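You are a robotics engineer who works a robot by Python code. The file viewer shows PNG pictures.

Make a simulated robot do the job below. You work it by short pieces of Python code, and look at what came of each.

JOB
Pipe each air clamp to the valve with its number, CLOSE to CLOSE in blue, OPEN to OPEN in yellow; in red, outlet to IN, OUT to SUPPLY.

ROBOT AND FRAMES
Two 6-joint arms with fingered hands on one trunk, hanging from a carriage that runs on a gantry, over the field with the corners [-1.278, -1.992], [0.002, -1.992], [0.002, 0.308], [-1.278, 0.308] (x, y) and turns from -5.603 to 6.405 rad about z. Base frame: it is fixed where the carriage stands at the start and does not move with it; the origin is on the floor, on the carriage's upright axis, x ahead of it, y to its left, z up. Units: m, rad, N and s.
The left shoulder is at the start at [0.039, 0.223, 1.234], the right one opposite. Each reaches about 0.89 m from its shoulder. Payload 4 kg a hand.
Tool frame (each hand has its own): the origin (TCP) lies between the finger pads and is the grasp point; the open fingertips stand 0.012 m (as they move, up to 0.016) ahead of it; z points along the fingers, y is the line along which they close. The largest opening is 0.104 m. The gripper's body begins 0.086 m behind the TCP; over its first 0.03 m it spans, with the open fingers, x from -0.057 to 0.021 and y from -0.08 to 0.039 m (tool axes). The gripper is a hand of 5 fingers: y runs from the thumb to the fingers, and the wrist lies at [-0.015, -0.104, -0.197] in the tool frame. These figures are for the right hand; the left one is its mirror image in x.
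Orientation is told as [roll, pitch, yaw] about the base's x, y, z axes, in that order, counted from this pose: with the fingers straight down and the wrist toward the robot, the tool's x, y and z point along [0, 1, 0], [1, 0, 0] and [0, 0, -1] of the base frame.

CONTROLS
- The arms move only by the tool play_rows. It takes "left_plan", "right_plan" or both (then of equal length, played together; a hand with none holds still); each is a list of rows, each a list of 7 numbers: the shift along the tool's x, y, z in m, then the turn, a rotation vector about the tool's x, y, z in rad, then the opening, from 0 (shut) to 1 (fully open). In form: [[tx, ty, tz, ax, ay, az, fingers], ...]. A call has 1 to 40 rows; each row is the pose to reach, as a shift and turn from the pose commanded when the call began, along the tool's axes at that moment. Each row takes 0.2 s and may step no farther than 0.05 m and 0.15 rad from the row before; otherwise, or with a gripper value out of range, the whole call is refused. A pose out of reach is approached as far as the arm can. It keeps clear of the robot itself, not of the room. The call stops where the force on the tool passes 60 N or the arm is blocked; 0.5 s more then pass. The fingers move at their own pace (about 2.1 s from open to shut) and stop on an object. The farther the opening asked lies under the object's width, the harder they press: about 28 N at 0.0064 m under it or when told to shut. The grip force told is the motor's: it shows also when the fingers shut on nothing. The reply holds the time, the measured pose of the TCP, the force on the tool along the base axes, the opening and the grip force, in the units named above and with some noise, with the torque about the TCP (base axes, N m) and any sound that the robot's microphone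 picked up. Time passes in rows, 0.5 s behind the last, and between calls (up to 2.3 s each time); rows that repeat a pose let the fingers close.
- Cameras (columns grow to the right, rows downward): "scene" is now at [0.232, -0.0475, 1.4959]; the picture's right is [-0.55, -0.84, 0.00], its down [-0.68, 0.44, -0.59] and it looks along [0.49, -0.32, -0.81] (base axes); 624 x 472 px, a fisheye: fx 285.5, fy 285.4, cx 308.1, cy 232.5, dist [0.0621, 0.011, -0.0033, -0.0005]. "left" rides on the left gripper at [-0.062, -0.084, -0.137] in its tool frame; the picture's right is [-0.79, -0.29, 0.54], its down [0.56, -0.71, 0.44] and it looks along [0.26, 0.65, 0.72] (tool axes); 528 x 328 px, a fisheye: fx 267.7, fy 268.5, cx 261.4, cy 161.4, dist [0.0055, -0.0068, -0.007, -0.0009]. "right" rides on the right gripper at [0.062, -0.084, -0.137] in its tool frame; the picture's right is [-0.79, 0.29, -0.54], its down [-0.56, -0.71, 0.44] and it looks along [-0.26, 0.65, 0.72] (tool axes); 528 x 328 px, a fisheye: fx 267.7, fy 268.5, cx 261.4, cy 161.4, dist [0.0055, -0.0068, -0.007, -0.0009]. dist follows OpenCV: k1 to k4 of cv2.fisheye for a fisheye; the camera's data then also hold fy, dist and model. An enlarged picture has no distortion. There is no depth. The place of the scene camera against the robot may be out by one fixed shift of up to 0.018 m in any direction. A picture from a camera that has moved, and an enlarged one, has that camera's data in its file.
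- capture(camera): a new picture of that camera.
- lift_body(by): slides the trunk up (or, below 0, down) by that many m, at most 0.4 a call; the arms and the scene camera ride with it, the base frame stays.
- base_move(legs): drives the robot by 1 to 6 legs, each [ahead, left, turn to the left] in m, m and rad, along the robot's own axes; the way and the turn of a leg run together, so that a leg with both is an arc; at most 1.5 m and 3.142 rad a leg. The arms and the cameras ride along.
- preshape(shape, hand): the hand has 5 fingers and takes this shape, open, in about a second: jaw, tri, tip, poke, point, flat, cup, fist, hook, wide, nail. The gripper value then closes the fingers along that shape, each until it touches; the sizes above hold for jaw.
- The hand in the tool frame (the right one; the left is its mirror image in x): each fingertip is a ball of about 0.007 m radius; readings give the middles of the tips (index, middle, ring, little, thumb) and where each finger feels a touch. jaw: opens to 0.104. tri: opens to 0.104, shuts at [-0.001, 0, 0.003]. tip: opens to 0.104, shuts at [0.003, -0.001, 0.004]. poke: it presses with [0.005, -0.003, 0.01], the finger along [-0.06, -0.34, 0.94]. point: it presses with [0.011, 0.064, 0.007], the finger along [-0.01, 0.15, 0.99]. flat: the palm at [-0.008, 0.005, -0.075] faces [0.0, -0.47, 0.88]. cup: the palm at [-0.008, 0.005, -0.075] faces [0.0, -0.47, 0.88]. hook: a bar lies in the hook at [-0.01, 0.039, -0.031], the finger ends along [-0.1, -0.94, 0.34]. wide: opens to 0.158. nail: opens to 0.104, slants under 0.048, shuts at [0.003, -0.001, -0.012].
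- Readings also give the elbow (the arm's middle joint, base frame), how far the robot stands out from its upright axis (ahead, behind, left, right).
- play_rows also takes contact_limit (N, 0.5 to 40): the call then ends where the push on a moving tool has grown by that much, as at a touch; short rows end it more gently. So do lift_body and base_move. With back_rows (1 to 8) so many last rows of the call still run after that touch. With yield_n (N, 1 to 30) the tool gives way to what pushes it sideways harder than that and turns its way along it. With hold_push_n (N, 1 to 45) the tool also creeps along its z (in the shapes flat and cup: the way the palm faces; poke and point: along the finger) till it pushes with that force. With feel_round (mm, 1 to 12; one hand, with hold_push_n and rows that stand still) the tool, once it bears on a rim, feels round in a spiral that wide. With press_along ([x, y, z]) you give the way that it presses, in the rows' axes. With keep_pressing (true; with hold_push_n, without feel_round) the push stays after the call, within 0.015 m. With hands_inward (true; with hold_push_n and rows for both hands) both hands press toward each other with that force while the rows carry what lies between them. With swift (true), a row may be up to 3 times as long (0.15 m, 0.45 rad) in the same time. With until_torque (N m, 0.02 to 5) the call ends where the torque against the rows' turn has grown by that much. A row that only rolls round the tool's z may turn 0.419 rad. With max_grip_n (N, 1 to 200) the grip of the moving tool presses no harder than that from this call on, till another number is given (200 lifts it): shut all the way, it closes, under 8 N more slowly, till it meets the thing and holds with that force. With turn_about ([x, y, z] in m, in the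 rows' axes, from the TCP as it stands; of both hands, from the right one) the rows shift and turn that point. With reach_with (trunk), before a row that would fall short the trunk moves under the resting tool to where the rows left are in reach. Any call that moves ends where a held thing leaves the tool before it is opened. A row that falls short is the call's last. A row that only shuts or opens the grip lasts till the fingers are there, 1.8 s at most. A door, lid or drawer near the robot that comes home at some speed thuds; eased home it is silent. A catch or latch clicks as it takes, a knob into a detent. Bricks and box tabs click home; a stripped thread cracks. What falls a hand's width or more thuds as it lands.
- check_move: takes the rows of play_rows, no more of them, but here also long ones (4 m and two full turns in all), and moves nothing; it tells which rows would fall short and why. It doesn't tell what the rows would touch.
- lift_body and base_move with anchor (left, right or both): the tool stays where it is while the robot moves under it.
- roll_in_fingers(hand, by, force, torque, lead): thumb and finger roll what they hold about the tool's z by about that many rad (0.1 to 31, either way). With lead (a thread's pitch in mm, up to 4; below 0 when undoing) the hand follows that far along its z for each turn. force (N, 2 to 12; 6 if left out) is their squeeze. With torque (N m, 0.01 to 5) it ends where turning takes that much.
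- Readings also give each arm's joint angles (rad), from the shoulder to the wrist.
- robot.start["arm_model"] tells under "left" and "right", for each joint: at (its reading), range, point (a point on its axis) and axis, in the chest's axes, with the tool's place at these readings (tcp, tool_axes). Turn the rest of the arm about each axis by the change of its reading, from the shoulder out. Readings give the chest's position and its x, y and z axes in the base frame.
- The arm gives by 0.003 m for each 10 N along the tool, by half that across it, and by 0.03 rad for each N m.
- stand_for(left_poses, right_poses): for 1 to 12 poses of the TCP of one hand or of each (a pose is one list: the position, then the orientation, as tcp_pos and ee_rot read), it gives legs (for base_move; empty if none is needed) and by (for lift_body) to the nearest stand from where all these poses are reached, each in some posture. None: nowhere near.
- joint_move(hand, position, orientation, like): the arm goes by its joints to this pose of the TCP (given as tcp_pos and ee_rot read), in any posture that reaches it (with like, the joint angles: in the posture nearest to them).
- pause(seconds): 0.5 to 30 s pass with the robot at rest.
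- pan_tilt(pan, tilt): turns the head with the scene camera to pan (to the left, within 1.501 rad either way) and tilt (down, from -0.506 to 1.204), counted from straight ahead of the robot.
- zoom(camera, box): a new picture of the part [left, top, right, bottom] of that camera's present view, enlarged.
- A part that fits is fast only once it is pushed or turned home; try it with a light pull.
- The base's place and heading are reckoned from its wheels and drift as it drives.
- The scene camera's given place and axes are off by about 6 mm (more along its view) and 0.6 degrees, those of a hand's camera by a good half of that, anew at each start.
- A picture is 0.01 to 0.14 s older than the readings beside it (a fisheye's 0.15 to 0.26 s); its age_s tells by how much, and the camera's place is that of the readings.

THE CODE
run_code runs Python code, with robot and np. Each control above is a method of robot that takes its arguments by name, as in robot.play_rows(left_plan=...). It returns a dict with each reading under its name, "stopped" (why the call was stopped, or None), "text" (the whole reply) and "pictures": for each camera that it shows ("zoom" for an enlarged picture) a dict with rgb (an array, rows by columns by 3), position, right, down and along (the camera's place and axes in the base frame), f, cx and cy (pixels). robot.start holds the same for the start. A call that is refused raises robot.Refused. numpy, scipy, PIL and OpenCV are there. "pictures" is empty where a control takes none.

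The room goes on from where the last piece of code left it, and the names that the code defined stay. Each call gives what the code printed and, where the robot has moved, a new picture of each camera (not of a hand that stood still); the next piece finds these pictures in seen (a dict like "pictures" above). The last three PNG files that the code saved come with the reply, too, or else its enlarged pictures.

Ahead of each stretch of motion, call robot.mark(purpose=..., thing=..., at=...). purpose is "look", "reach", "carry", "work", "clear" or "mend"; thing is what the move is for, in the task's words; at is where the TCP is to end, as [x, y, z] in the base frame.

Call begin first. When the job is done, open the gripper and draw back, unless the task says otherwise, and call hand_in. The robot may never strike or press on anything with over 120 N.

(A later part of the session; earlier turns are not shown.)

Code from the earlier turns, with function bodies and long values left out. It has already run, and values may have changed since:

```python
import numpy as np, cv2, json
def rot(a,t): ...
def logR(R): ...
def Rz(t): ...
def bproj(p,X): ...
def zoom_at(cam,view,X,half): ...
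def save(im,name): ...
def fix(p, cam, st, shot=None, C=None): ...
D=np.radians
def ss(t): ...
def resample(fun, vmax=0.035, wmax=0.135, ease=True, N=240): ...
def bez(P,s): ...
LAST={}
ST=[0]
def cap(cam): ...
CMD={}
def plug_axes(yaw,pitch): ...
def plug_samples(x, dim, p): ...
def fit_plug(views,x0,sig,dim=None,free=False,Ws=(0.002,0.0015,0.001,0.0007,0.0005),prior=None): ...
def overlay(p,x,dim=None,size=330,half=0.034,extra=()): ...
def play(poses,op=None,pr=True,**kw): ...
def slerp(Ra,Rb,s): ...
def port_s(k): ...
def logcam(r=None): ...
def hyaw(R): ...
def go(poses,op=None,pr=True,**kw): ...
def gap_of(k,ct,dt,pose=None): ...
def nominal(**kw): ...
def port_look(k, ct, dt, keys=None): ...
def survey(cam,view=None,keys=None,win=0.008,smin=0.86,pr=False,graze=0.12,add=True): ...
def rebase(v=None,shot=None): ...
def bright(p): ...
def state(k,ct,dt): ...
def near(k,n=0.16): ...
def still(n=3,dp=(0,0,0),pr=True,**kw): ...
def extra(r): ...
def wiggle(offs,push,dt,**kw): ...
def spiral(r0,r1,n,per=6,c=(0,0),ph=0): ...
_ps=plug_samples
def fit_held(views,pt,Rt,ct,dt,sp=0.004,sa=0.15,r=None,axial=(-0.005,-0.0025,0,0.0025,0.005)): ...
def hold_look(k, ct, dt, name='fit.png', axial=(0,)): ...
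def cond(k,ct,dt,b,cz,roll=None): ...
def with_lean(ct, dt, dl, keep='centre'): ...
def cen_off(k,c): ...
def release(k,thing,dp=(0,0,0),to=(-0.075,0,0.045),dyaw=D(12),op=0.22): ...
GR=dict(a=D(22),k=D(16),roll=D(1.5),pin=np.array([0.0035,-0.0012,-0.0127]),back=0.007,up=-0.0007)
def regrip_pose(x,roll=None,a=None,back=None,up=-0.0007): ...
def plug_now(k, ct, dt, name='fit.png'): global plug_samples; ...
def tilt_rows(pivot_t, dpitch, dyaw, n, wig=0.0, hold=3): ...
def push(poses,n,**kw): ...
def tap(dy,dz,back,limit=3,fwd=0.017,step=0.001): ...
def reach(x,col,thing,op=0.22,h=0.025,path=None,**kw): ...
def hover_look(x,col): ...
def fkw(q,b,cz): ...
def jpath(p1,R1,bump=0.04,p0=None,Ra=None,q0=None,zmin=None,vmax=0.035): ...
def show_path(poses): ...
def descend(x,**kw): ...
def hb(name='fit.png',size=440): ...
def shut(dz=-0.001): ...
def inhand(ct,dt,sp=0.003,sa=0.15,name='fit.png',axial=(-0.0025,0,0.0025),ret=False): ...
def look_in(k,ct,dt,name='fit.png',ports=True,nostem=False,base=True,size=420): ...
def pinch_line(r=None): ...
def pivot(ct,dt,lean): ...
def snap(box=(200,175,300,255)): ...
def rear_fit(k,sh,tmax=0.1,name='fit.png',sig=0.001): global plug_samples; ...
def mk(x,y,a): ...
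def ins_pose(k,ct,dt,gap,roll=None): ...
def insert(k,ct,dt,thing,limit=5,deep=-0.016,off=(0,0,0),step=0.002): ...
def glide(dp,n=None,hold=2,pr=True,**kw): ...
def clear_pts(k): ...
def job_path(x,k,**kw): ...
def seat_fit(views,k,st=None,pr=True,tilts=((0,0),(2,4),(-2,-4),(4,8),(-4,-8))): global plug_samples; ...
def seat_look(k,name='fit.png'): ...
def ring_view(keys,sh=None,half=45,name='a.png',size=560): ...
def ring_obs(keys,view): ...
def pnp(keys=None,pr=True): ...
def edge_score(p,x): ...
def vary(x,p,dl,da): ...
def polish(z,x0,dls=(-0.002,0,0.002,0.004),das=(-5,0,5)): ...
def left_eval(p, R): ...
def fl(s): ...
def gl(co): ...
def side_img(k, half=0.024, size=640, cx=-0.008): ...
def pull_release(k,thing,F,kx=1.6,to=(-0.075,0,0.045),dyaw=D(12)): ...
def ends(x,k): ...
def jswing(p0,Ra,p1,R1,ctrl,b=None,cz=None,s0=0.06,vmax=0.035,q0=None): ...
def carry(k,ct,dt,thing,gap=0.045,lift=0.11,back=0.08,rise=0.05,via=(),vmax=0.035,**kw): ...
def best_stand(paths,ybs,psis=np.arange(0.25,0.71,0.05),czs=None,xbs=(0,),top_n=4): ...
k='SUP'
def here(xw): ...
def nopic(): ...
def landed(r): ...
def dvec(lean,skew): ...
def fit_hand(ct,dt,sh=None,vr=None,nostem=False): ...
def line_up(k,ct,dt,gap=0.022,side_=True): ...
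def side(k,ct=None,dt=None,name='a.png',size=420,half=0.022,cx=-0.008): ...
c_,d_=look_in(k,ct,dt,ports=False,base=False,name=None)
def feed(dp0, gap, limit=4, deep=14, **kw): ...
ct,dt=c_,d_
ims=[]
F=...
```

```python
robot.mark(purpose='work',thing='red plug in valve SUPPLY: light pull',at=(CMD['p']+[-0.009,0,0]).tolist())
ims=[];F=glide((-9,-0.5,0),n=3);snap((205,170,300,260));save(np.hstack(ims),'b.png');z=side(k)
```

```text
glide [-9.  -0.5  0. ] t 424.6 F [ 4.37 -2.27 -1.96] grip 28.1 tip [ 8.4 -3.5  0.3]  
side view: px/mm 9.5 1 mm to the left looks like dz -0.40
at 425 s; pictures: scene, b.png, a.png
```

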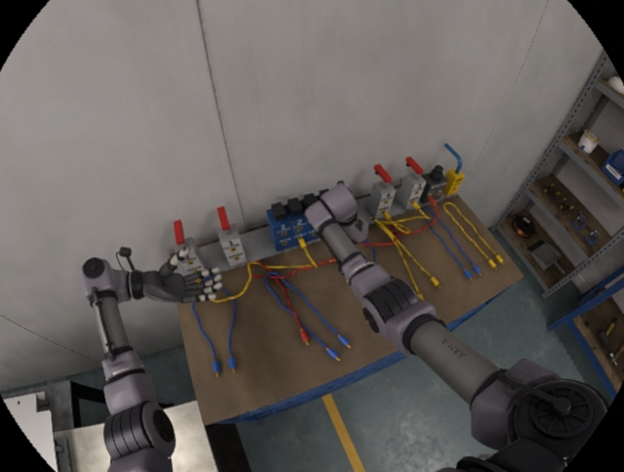

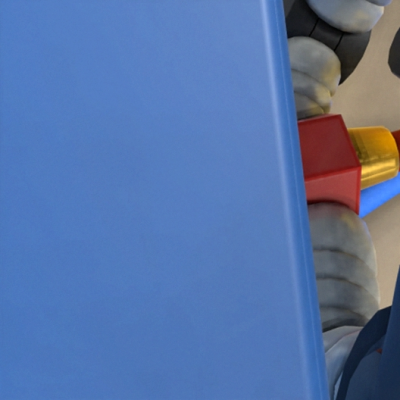

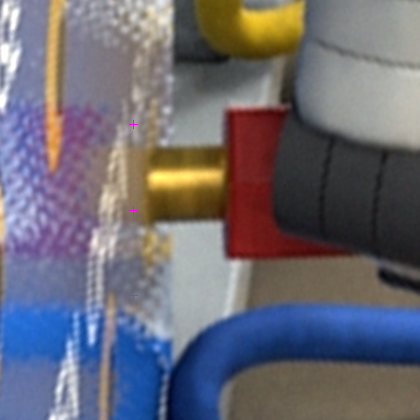

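```python
def about(dyaw=0,dpitch=0,dp=(0,0,0),hold=2,piv=0.002,n=None,**kw):
    # turn the hand about the port's mouth (deg; pitch>0 is nose up) and shift (mm)
    X,yw=port_s(k);X=X+[piv,0,0];pa=CMD['p'].copy();Ra=CMD['R'].copy();dp=np.array(dp,float)/1000;n=n or max(2,int(np.ceil(max(np.hypot(dyaw,dpitch)/3,np.linalg.norm(dp)/0.002))))
    def f(s):Rr=Rz(D(dyaw)*s)@rot([0,-1.,0],D(dpitch)*s);return X+Rr@(pa-X)+dp*s,Rr@Ra
    r=go([f((i+1)/n) for i in range(n)]+[f(1)]*hold,None,pr=False,**kw);F=np.array(r.get('right_mean force',r['right_ft_force']))
    print('about',dyaw,dpitch,np.round(dp*1000,1),'t',r['time'],'F',F,'T',r['right_torque'],'grip',r['right_grip_force'],'tip',gap_of(k,ct,dt),r['stopped'] or '',extra(r) or '');return F
robot.mark(purpose='mend',thing='red plug in valve SUPPLY: straighten',at=(CMD['p']+[0.003,0.004,0]).tolist())
ims=[];F=about(-6,0,(3,0,-1));snap((205,170,300,260));save(np.hstack(ims),'b.png');z=side(k)
```

```text
about -6 0 [ 3.  0. -1.] t 425.5 F [-0.04 -2.34 -1.19] T [0.07, 0.0, -0.05] grip 27.6 tip [ 8.  -4.5 -0.4]  
side view: px/mm 9.5 1 mm to the left looks like dz -0.40
at 426 s; pictures: scene, right, b.png, a.png
```

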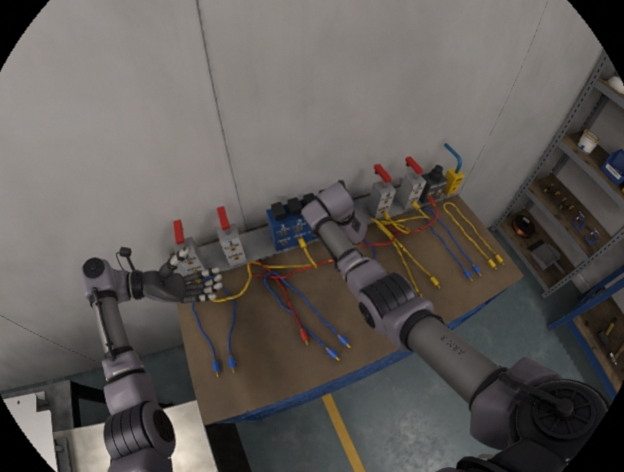

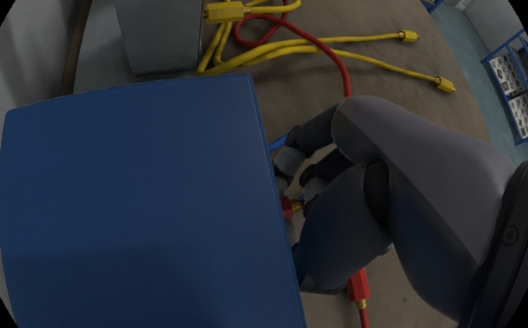

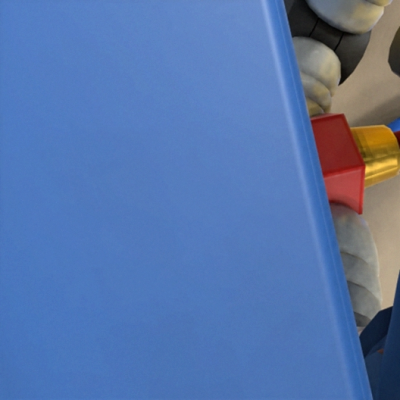

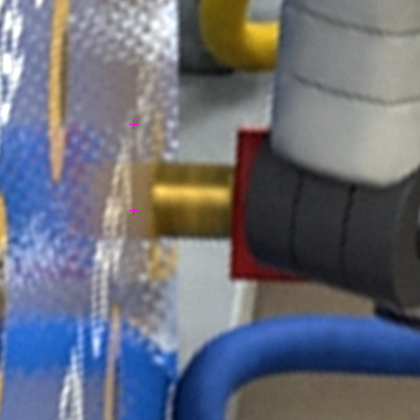

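```python
ims=[];F=glide((2,-1.8,-0.8));snap((205,170,300,260));z=side(k,name='a1.png')
F=glide((3,0.5*F[1],0.5*F[2]));snap((205,170,300,260));save(np.hstack(ims),'b.png');z=side(k)
```

```text
glide [ 2.  -1.8 -0.8] t 429.5 F [-3.16 -0.95  0.36] grip 28.0 tip [ 7.9 -5.6 -2.5]  
side view: px/mm 9.5 1 mm to the left looks like dz -0.39
glide [ 3.  -0.5  0.2] t 431.1 F [-7.83 -1.47  0.39] grip 27.7 tip [10.9 -5.2 -2.5]  
side view: px/mm 9.5 1 mm to the left looks like dz -0.39
at 431 s; pictures: scene, a1.png, b.png, a.png
```

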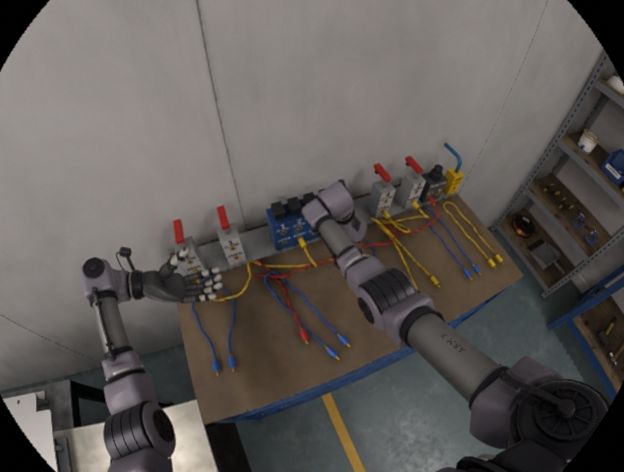

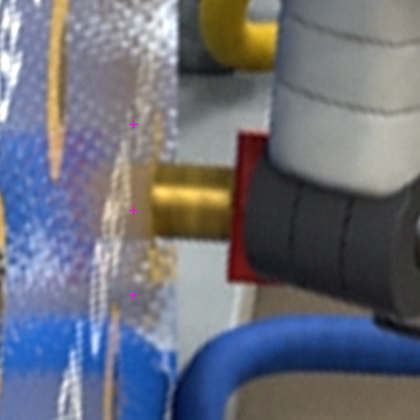

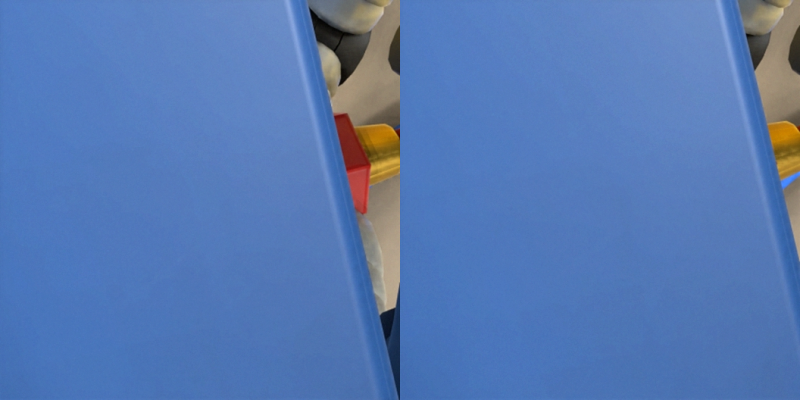

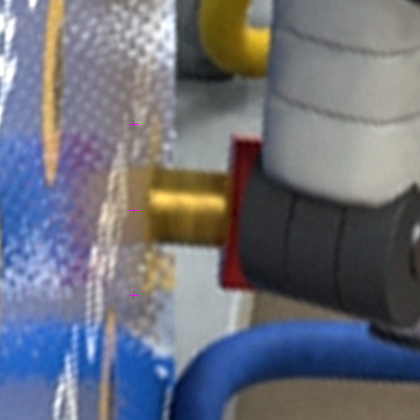

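```python
print(LAST.get('right_touch'),LAST['right_torque'],LAST['right_mean force'])
im,z,f=side_img(k,half=0.11,size=800,cx=-0.03);X,yw=port_s(k)
vl=fix(cap('left'),'left',ST[0]);z=fix(zoom_at('left',vl,X+[-0.02,0.03,0.06],45),'left',ST[0]);g=np.linspace(0.1,-0.1,800)
Pp=X+np.stack(np.broadcast_arrays(g[None,:]-0.03,0*g[None,:],g[:,None]+0.055),-1);uv=bproj(z,Pp.reshape(-1,3)).reshape(800,800,2).astype(np.float32)
im=cv2.remap(z['rgb'],uv[...,0],uv[...,1],cv2.INTER_CUBIC);save(np.clip(im*1.6,0,255).astype(np.uint8),'a.png')
```

```text
[[0.0044, 0.0072, -0.0124], None, None, None, [-0.0033, -0.0053, -0.0143]] [0.01, -0.15, -0.02] [-7.83, -1.47, 0.39]
at 431 s; pictures: a.png
```

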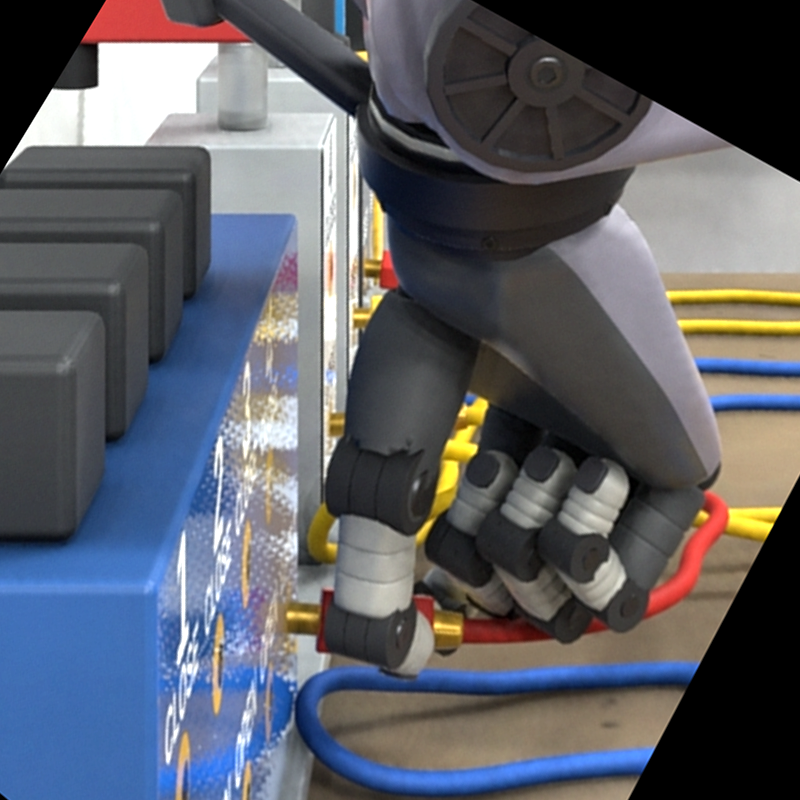

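```python
def strip(k,half=0.014,size=330,cx=-0.008):
    im,z,f=side_img(k,half,size,cx);return np.clip(im*(210/np.percentile(im,98)),0,255).astype(np.uint8)
robot.mark(purpose='work',thing='red plug into valve SUPPLY: press home',at=(CMD['p']+[0.006,0,0]).tolist())
S_=[strip(k)]
F=about(0,-2,(2.5,-0.7,0.8));S_.append(strip(k))
if F[0]>-15:F=glide((3,0.4*F[1],0.7));S_.append(strip(k))
save(np.hstack(S_),'a.png')
```

```text
about 0 -2 [ 2.5 -0.7  0.8] t 432.0 F [-9.78 -0.78 -0.05] T [0.06, -0.11, -0.07] grip 28.5 tip [10.9 -7.  -4.5]  
glide [ 3.  -0.3  0.7] t 432.9 F [-13.59  -0.4    0.33] grip 27.5 tip [13.3 -6.6 -4.2]
at 433 s; pictures: scene, a.png
```

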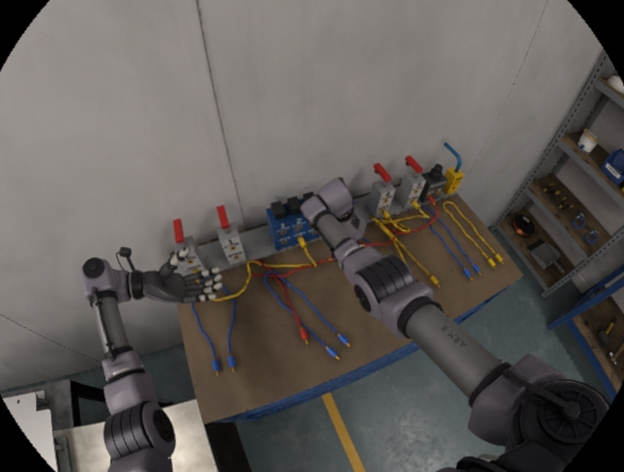

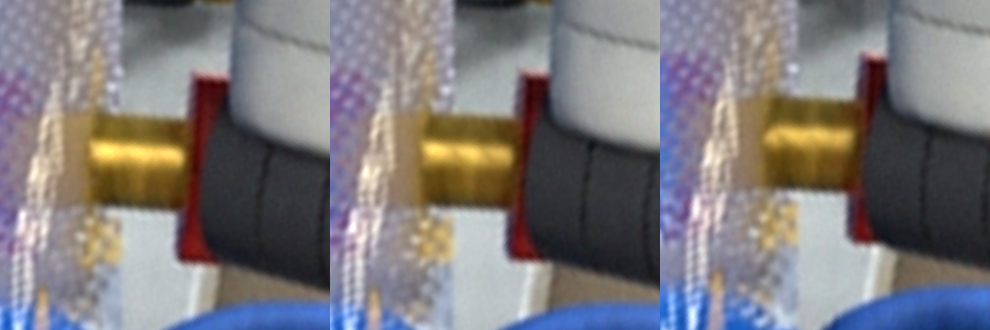

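```python
S_=[]
F=about(0,-3,(-6,0,0));S_.append(strip(k))
F=about(0,-2,(0,0,0.7));S_.append(strip(k))
save(np.hstack(S_),'a.png')
```

```text
about 0 -3 [-6.  0.  0.] t 434.0 F [-3.9  -1.49 -1.22] T [0.01, -0.02, -0.05] grip 28.5 tip [12.7 -7.3 -2.6]  
NOT PLAYED: right hand would fall short: row 4 (row 4: the arm is stretched; short by 0.003 m and 0.017 rad; the last pose is in reach with the trunk moved by -0.15 m; with reach_with the robot looks for a place from which the rows are in reach)
right fingertips at the last pose, as now bent (base frame): [[0.687, -0.55, 0.923], [0.668, -0.537, 0.969], [0.654, -0.525, 0.975], [0.643, -0.514, 0.978], [0.685, -0.529, 0.929]]
Traceback (most recent call last):
  File "code190", line 3, in <module>
    F=about(0,-2,(0,0,0.7));S_.append(strip(k))
  File "code186", line 5, in about
    r=go([f((i+1)/n) for i in range(n)]+[f(1)]*hold,None,pr=False,**kw);F=np.array(r.get('right_mean force',r['right_ft_force']))
  File "code38", line 5, in go
    print('NOT PLAYED:',t);raise RuntimeError('check failed')
                           ^^^^^^^^^^^^^^^^^^^^^^^^^^^^^^^^^^
RuntimeError: check failed
at 434 s; pictures: scene, right, 1081_zoom.png
```

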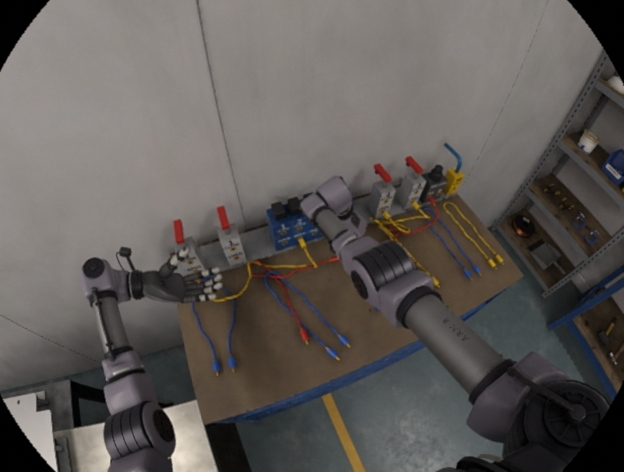

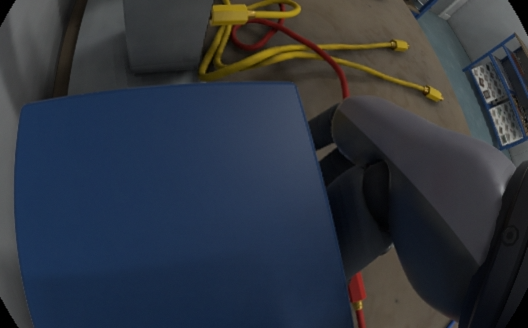

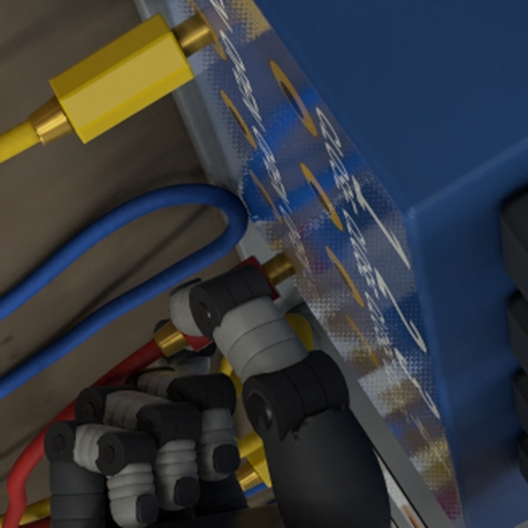

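```python
F=glide((0,0.5,2.5));S_.append(strip(k))
F=glide((0,0,2));S_.append(strip(k))
save(np.hstack(S_),'a.png')
```

```text
glide [0.  0.5 2.5] t 434.9 F [-0.6  -1.97 -4.07] grip 28.1 tip [11.8 -6.7 -0.7]  
glide [0. 0. 2.] t 435.6 F [-1.35 -1.67 -5.67] grip 28.0 tip [10.7 -6.2  1. ]
at 436 s; pictures: scene, right, a.png
```

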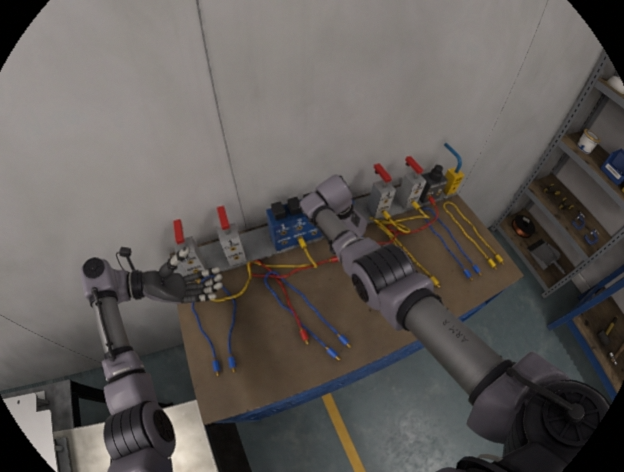

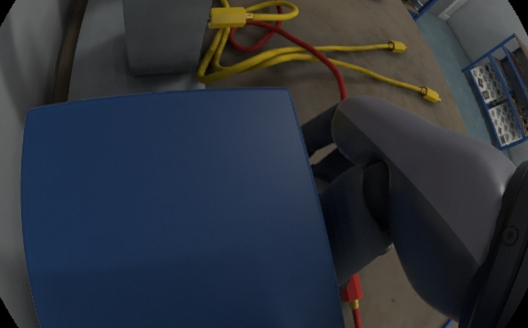

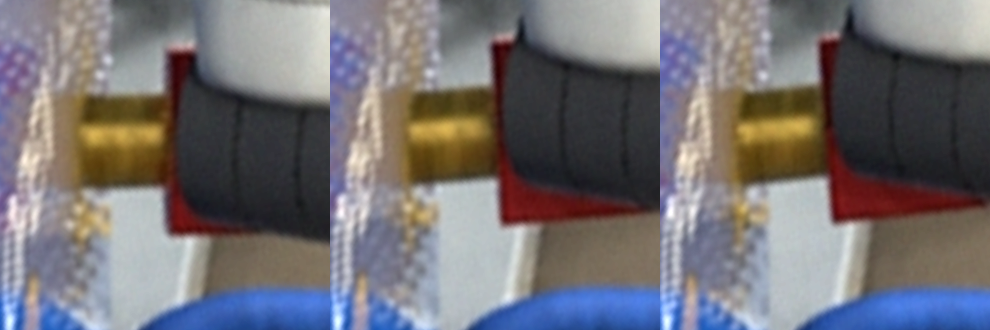

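```python
S_=[]
F=glide((1.5,2.2,-3.6));S_.append(strip(k))
F=glide((2.5,0,0.3));S_.append(strip(k))
save(np.hstack(S_),'a.png')
```

```text
glide [ 1.5  2.2 -3.6] t 436.7 F [-5.85 -2.5  -2.22] grip 28.4 tip [11.4 -5.8 -1.4]  
glide [2.5 0.  0.3] t 437.7 F [-4.71 -4.2  -3.04] grip 28.0 tip [11.6 -5.  -1.9]
at 438 s; pictures: scene, a.png
```

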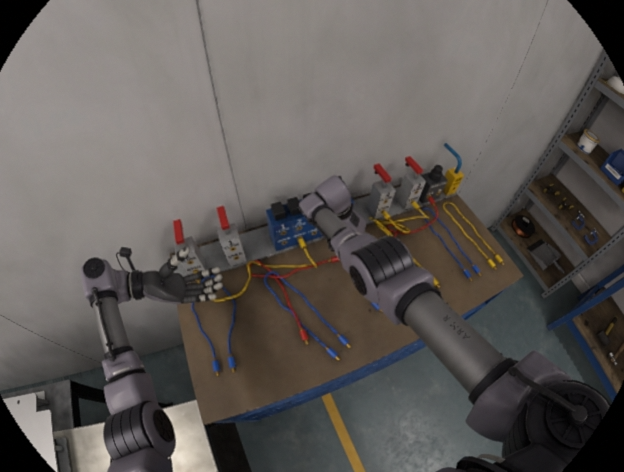

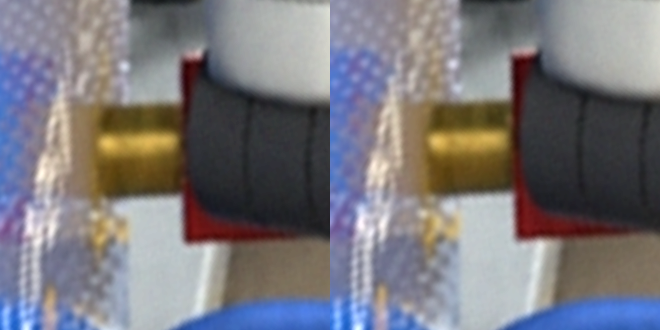

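```python
p0=CMD['p']+[-0.003,-0.003,-0.002];Rn=CMD['R'].copy();X,yw=port_s(k)
xn=np.r_[X-[0.0215,0,0],yw,0,0];GRs=dict(GR);GR['k']=D(21)
G,RG=regrip_pose(xn,roll=D(-4),a=D(22),back=0.024,up=0.0);print('from',np.round((p0-X)*1000,1),'to',np.round((G-X)*1000,1),'turn',np.round(np.degrees(logR(RG@Rn.T)),1))
robot.mark(purpose='mend',thing='red plug in valve SUPPLY: take it from behind',at=G.tolist())
poses=[(p0,Rn),(p0,Rn)]+resample(lambda s:(p0+(G-p0)*ss(s),slerp(Rn,RG,s)),0.005,0.07,N=20)
r=go(poses,[0.0]+[0.24]*(len(poses)-1),pr=False);logcam();print(r['time'],r['right_ft_force'],r.get('right_touch'))
xs=seat_look(k);save(strip(k,half=0.03,size=420,cx=-0.024),'a.png')
```

```text
from [-19.7  -2.5 -15.2] to [-44.2   1.  -13.1] turn [-8.8 -6.7 14.4]
440.8 [0.0, 0.1, -0.1] None
seat SUP gap mm 6.3 yz [-2.5 -2.2] | inl,yaw,pitch [(0.83, 6.7, 4.7), (0.81, 6.7, 4.6), (0.38, 1.2, -1.2)]
at 441 s; pictures: scene, right, fit.png, a.png
```

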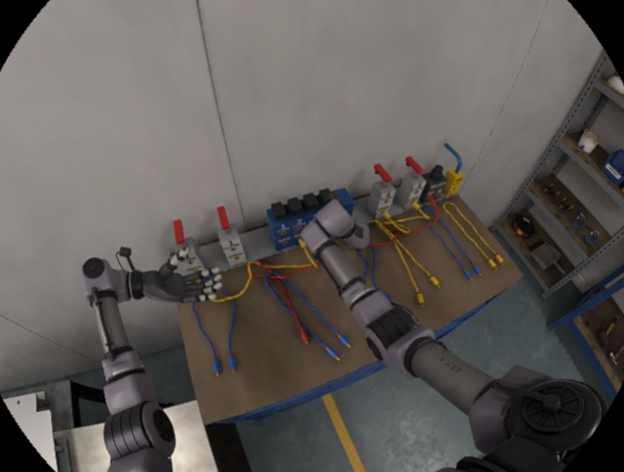

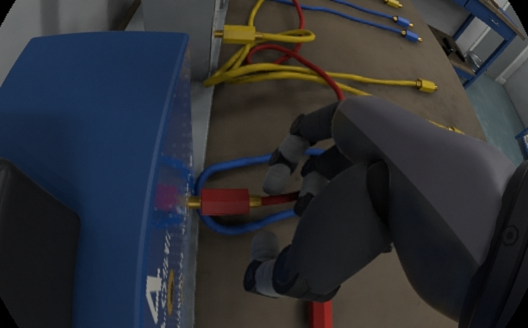

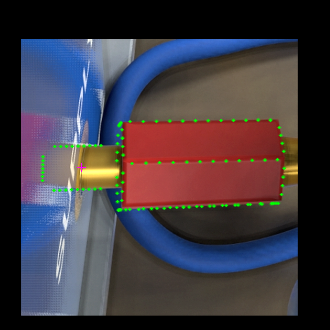

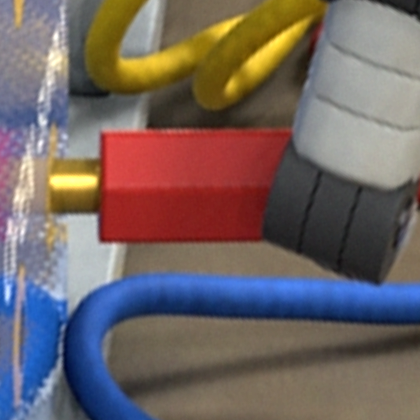

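```python
xn=np.r_[X-[0.0205,0,0],yw,0,0];G,RG=regrip_pose(xn,roll=D(-4),a=D(22),back=0.0235,up=-0.0005);G=G+[0,-0.0008,0];print(np.round((G-CMD['p'])*1000,1))
ct,dt=GR['pin']+nominal(a=D(22))[1]*0.021,nominal(a=D(22))[1]
robot.mark(purpose='work',thing='red plug into valve SUPPLY: press home',at=(G+[0.005,0,0]).tolist())
r=play([(G,RG)]*4,0.075,pr=False);print(r['time'],r['right_ft_force'],r['right_width'],r['right_grip_force'],r.get('right_touch'))
def both(k,name='a.png',keep=None):
    vf=fix(cap('right'),'right',ST[0]);z=zoom_at('right',vf,port_s(k)[0]+[-0.022,0,0],52);a=cv2.resize(np.clip(bright(z)['rgb']*1.4,0,255).astype(np.uint8),(400,400),interpolation=cv2.INTER_AREA)
    im=np.hstack([a,strip(k,half=0.026,size=400,cx=-0.02)])
    if keep is not None:keep.append(im);im=np.vstack(keep)
    save(im,name)
both(k)
```

```text
[ 5.4 -3.9 -1.7]
442.1 [-1.8, -2.1, 0.0] 0.0073 0.1 [[0.0075, 0.0017, -0.0121], None, None, None, [0.0046, -0.005, -0.01]]
at 442 s; pictures: scene, right, a.png
```

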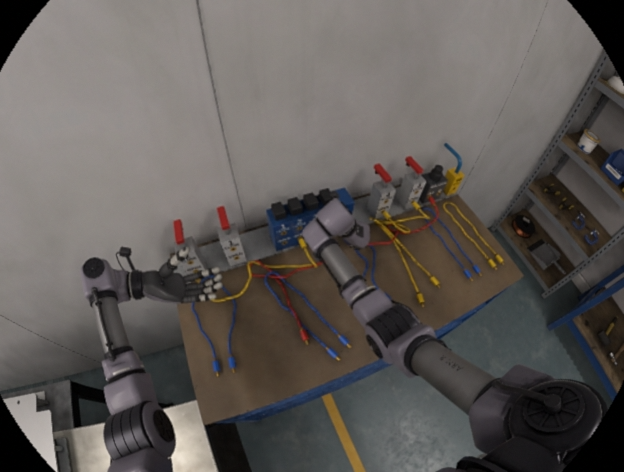

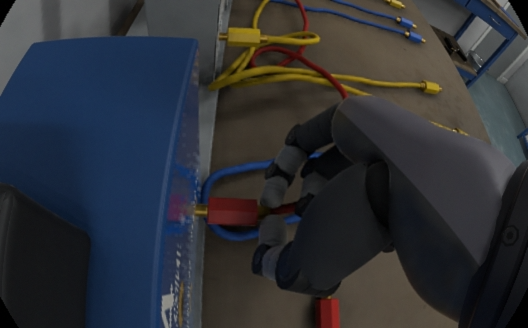

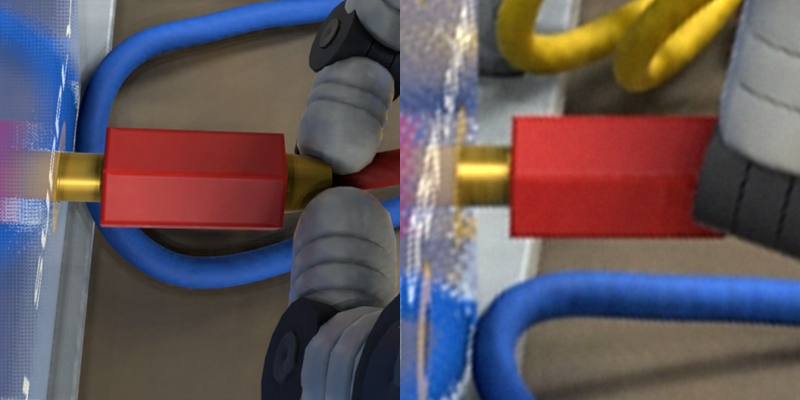

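```python
K=[];F=glide((0,0,-1.5),hold=3);print(LAST.get('right_touch'));both(k,keep=K)
F=glide((4.5,0,0),hold=3);print(LAST.get('right_touch'));both(k,keep=K)
```

```text
glide [ 0.   0.  -1.5] t 443.3 F [-0.4  -0.08  0.08] grip 0.0 tip [ 5.  -2.9 -0.6]  
[[0.0056, 0.0046, -0.0114], None, None, None, None]
glide [4.5 0.  0. ] t 444.9 F [-2.78 -0.97  0.  ] grip 0.0 tip [ 8.2 -2.2 -2. ]  
[[0.0057, 0.0055, -0.0119], None, None, None, [0.0054, -0.0076, -0.0103]]
at 445 s; pictures: scene, right, a.png
```

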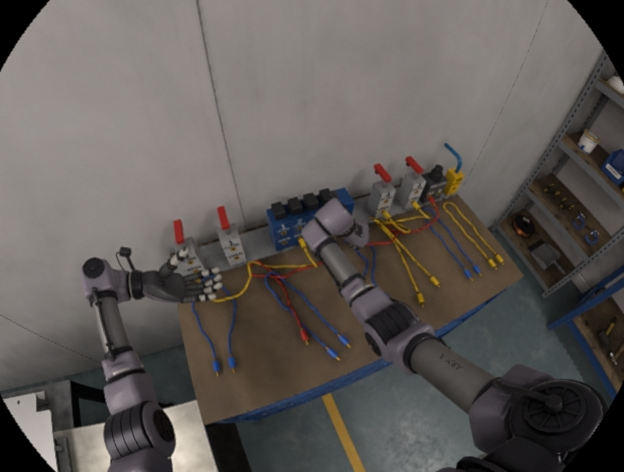

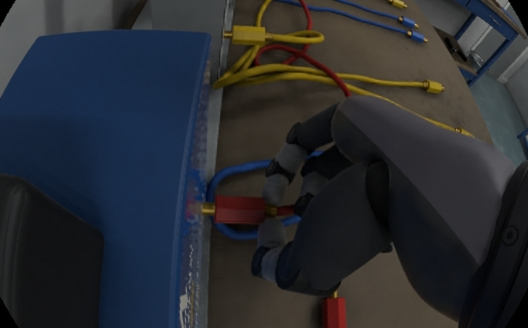

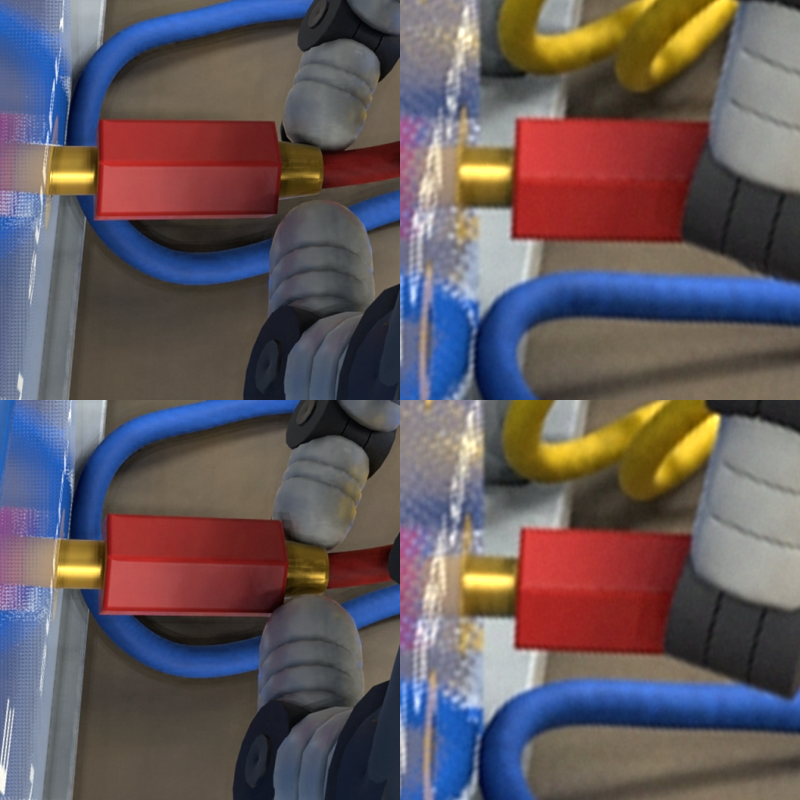

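```python
K=[];F=glide((1,2.8,1.3),hold=3);both(k,keep=K)
F=glide((4,0,0.5),hold=3);print(LAST.get('right_touch'));both(k,keep=K)
```

```text
glide [1.  2.8 1.3] t 446.1 F [-2.33 -1.55 -0.38] grip 0.1 tip [10.4  0.4  0.1]  
glide [4.  0.  0.5] t 447.7 F [-6.12 -2.19 -1.07] grip 0.0 tip [12.4 -0.8 -0.9]  
[[0.0086, 0.007, -0.0086], None, None, None, [0.0042, -0.0071, -0.0101]]
at 448 s; pictures: scene, right, a.png
```

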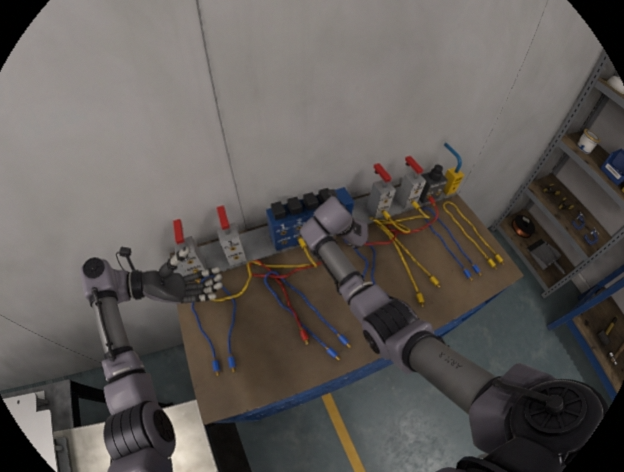

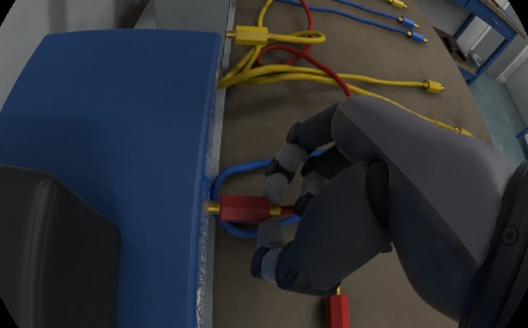

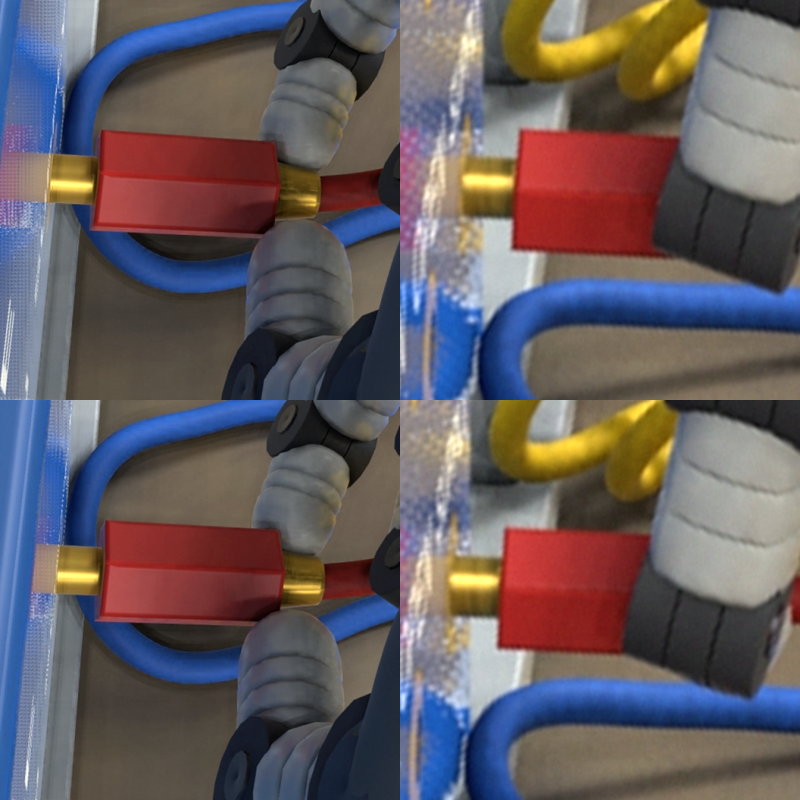

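```python
GR.update(GRs)
r=release(k,'red plug in valve SUPPLY',dp=(-0.006,-0.002,-0.001),to=(-0.055,0,0.045))
xs=seat_look(k)
```

```text
t 449.7 stop None | tcp [ 0.6182 -0.535   0.9554] F [0.6, -1.0, 0.6] w 0.023 g 0.1 q [ 0.36  0.18  1.43 -0.36 -1.64  1.95] cz 1.3891
   off aim mm [ 1.4 -1.  -0.5] mrad [-3.7 -9.6  0.3]
seat SUP gap mm 5.7 yz [-1.8 -1.7] | inl,yaw,pitch [(0.83, 4.0, 4.2), (0.66, 2.2, -2.3), (0.64, 3.0, 0.3)]
at 450 s; pictures: scene, right, fit.png
```

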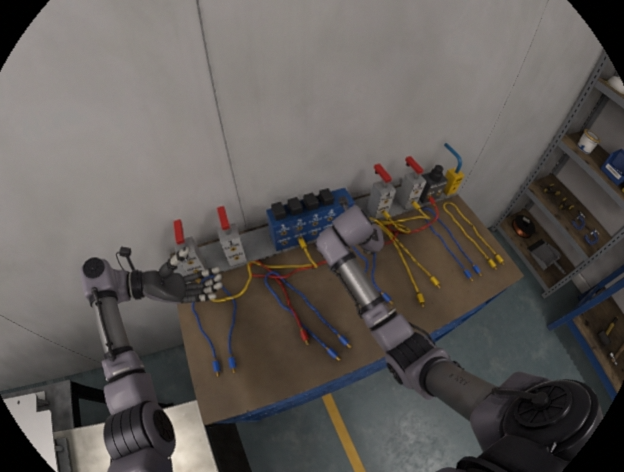

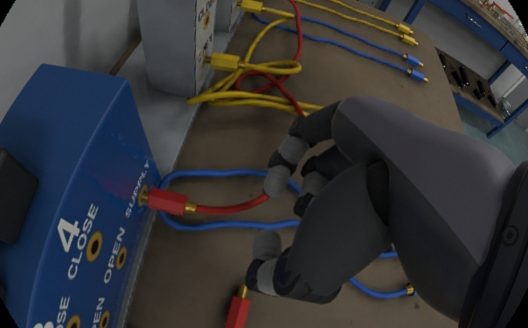

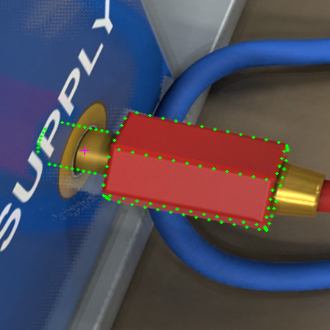

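```python
def axis2(k,x0,name='a.png',keep=None,tmax=0.15):
    global plug_samples
    st=ST[0];X,yw=port_s(k);N=[];ims_=[];xs_=[]
    plug_samples=lambda x,dim,p:(lambda S:S[((S[:,0]==0)&(S[:,2]<0.5))|((S[:,0]==1)&(S[:,2]>0))|((S[:,0]==2)&(S[:,2]<0.3))] if p['cam']=='right' else S[((S[:,0]==0)&(S[:,2]>-0.2))|((S[:,0]==1)&(S[:,2]>0))|((S[:,0]==2)&(S[:,2]<0.3))])(_ps(x,dim,p))
    try:
        for cam,half in(('right',45),('left',16)):
            z=fix(zoom_at(cam,fix(cap(cam),cam,st),X+[-0.018,0,0],half),cam,st);z['cam']=cam;C=[]
            for du in(-0.003,0,0.003):
                for dv in(-0.003,0,0.003):
                    x,_,inl=fit_plug([z],x0+np.r_[z['right']*du+z['down']*dv,0,0,0],np.r_[.004,.004,.004,.06,.06,.05],Ws=(0.003,0.0015,0.0008,0.0005));C.append((edge_score(z,x),x))
            x=max(C,key=lambda a:a[0])[1];d=plug_axes(x[3],x[4])[0];N.append(np.cross(d,z['position']-x[:3]));xs_.append(x);ims_.append(overlay(bright(z),x,size=380,half=0.026))
    finally:plug_samples=_ps
    d=np.cross(*N);d/=np.linalg.norm(d)*np.sign(d[0]);a=np.degrees([np.arctan2(d[1],d[0])-yw,np.arcsin(d[2])]);print('axis yaw %.1f pitch %.1f'%tuple(a),'| gap by right camera %.1f'%((X[0]-xs_[0][0]-0.014)*1000))
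    im=np.hstack(ims_)
    if keep is not None:keep.append(im);im=np.vstack(keep)
    save(im,name);x=xs_[0].copy();x[3]=yw+D(a[0]);x[4]=D(a[1]);return a,x
a_,xs2=axis2(k,xs)
GR['k']=D(21);G,RG=regrip_pose(xs,roll=D(-4),a=D(18),back=0.0225,up=-0.002);GR.update(GRs);G=G+[0,-0.0005,0];print(np.round((G-X)*1000,1))
```

```text
axis yaw 3.9 pitch 2.0 | gap by right camera 7.9
[-40.7  -2.7 -18.5]
at 450 s; pictures: a.png
```

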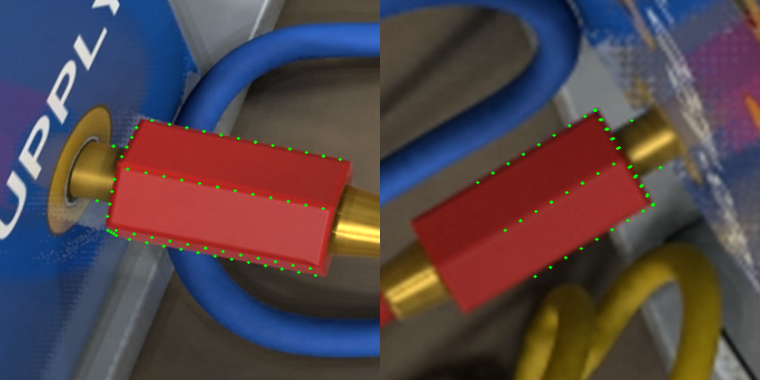

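```python
def axis_of(k,cams,size=260):
    global plug_samples
    st=ST[0];X,yw=port_s(k);N=[];ims_=[];gaps=[]
    plug_samples=lambda x,dim,p:(lambda S:S[(S[:,0]<2)|((S[:,0]==2)&(S[:,2]<0.3))])(_ps(x,dim,p))
    try:
        for cam in cams:
            vf=fix(cap(cam),cam,st);n=np.linalg.norm(X-vf['position']);z=fix(zoom_at(cam,vf,X+[-0.018,0,0],int(max(16,9/n))),cam,st);C=[]
            for du in(-0.003,0.003):
                for dv in(-0.003,0.003):
                    for ro in(0,0.35,0.7):
                        x,_,inl=fit_plug([z],np.r_[X+[-0.0205,0,0]+z['right']*du+z['down']*dv,yw+D(2),D(2),ro],np.r_[.003,.003,.003,.06,.06,.3],Ws=(0.003,0.0015,0.0008,0.0005));C.append((edge_score(z,x),x))
            x=max(C,key=lambda a:a[0])[1];d=plug_axes(x[3],x[4])[0];nn=np.cross(d,z['position']-x[:3]);N.append(nn/np.linalg.norm(nn));ims_.append(overlay(bright(z),x,size=size,half=0.028))
    finally:plug_samples=_ps
    d=np.linalg.svd(np.array(N))[2][-1];d*=np.sign(d[0]);a=np.degrees([np.arctan2(d[1],d[0])-yw,np.arcsin(d[2])]);print(k,'yaw %.1f pitch %.1f'%tuple(a),'views apart deg %.0f'%np.degrees(np.arccos(abs(N[0]@N[1]))))
    return np.vstack(ims_)
save(np.hstack([axis_of('v2O',('scene','left')),axis_of('c4O',('right','left')),axis_of('c3O',('right','left')),axis_of('OUT',('scene','left'))]),'a.png')
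```

```text
v2O yaw 1.6 pitch 3.6 views apart deg 48
c4O yaw 5.5 pitch -1.2 views apart deg 25
c3O yaw 2.9 pitch -0.8 views apart deg 15
OUT yaw -1.5 pitch 4.9 views apart deg 35
at 450 s; pictures: a.png
```

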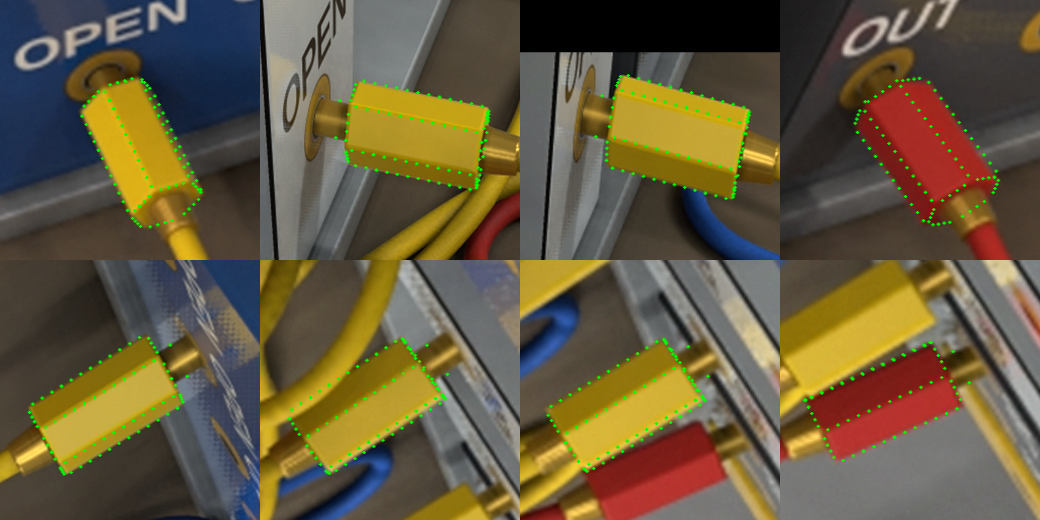

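```python
ct,dt=GR['pin']+nominal(a=D(18),k=D(21))[1]*0.021,nominal(a=D(18),k=D(21))[1]
robot.mark(purpose='mend',thing='red plug in valve SUPPLY: press it straight home',at=G.tolist())
p0=CMD['p'].copy();Ra=CMD['R'].copy()
poses=resample(lambda s:(bez([p0,G+[-0.004,0,0.035],G],s),slerp(Ra,RG,ss(min(1,1.3*s)))),0.014,0.08,N=30)
r=go(poses+[(G,RG)]*3,[0.22]*len(poses)+[0.22,0,0],pr=False);logcam();print(r['time'],r['right_ft_force'],r['right_width'],r['right_grip_force'],r.get('right_touch'))
a_,xs2=axis2(k,xs2)
```

```text
453.6 [-1.0, -0.7, 0.4] 0.0024 13.9 [[0.0087, -0.0002, -0.0116], None, None, None, [0.0067, -0.0074, -0.0118]]
axis yaw 3.0 pitch 3.1 | gap by right camera 5.1
at 454 s; pictures: scene, right, a.png
```

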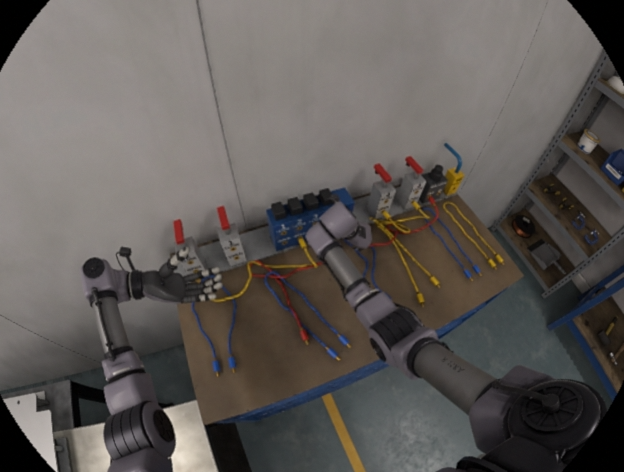

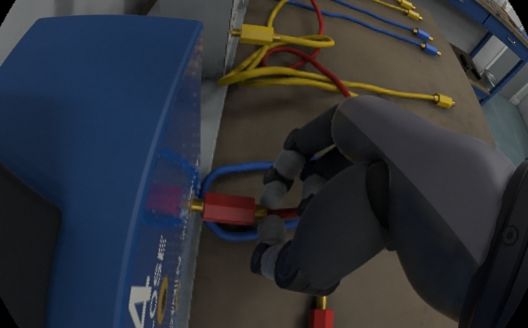

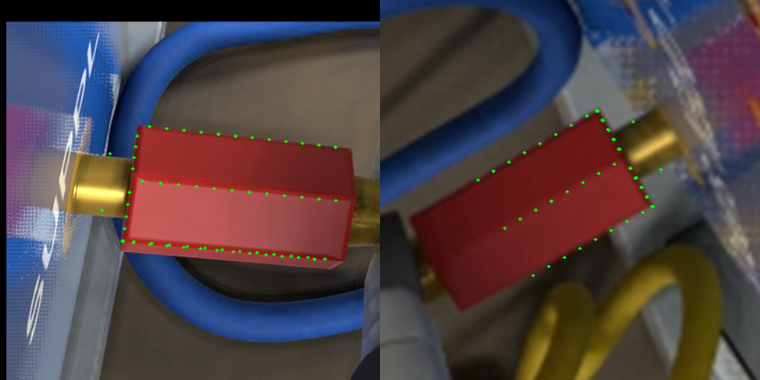

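```python
K=[];F0=glide((0,0,0),n=1,hold=3)
F=glide((0,2.4,2.4),hold=3);a_,xs2=axis2(k,xs2,keep=K);print(LAST.get('right_touch'))
```

```text
glide [0. 0. 0.] t 454.9 F [-2.26  0.06 -0.04] grip 17.8 tip [ 3.  -2.4 -1.6]  
glide [0.  2.4 2.4] t 456.0 F [-1.96 -1.39 -1.04] grip 27.7 tip [1.4 0.1 0.3]  
axis yaw 2.4 pitch 1.4 | gap by right camera 3.9
[[0.0089, 0.0004, -0.0113], None, None, None, [0.0068, -0.0063, -0.012]]
at 456 s; pictures: scene, a.png
```

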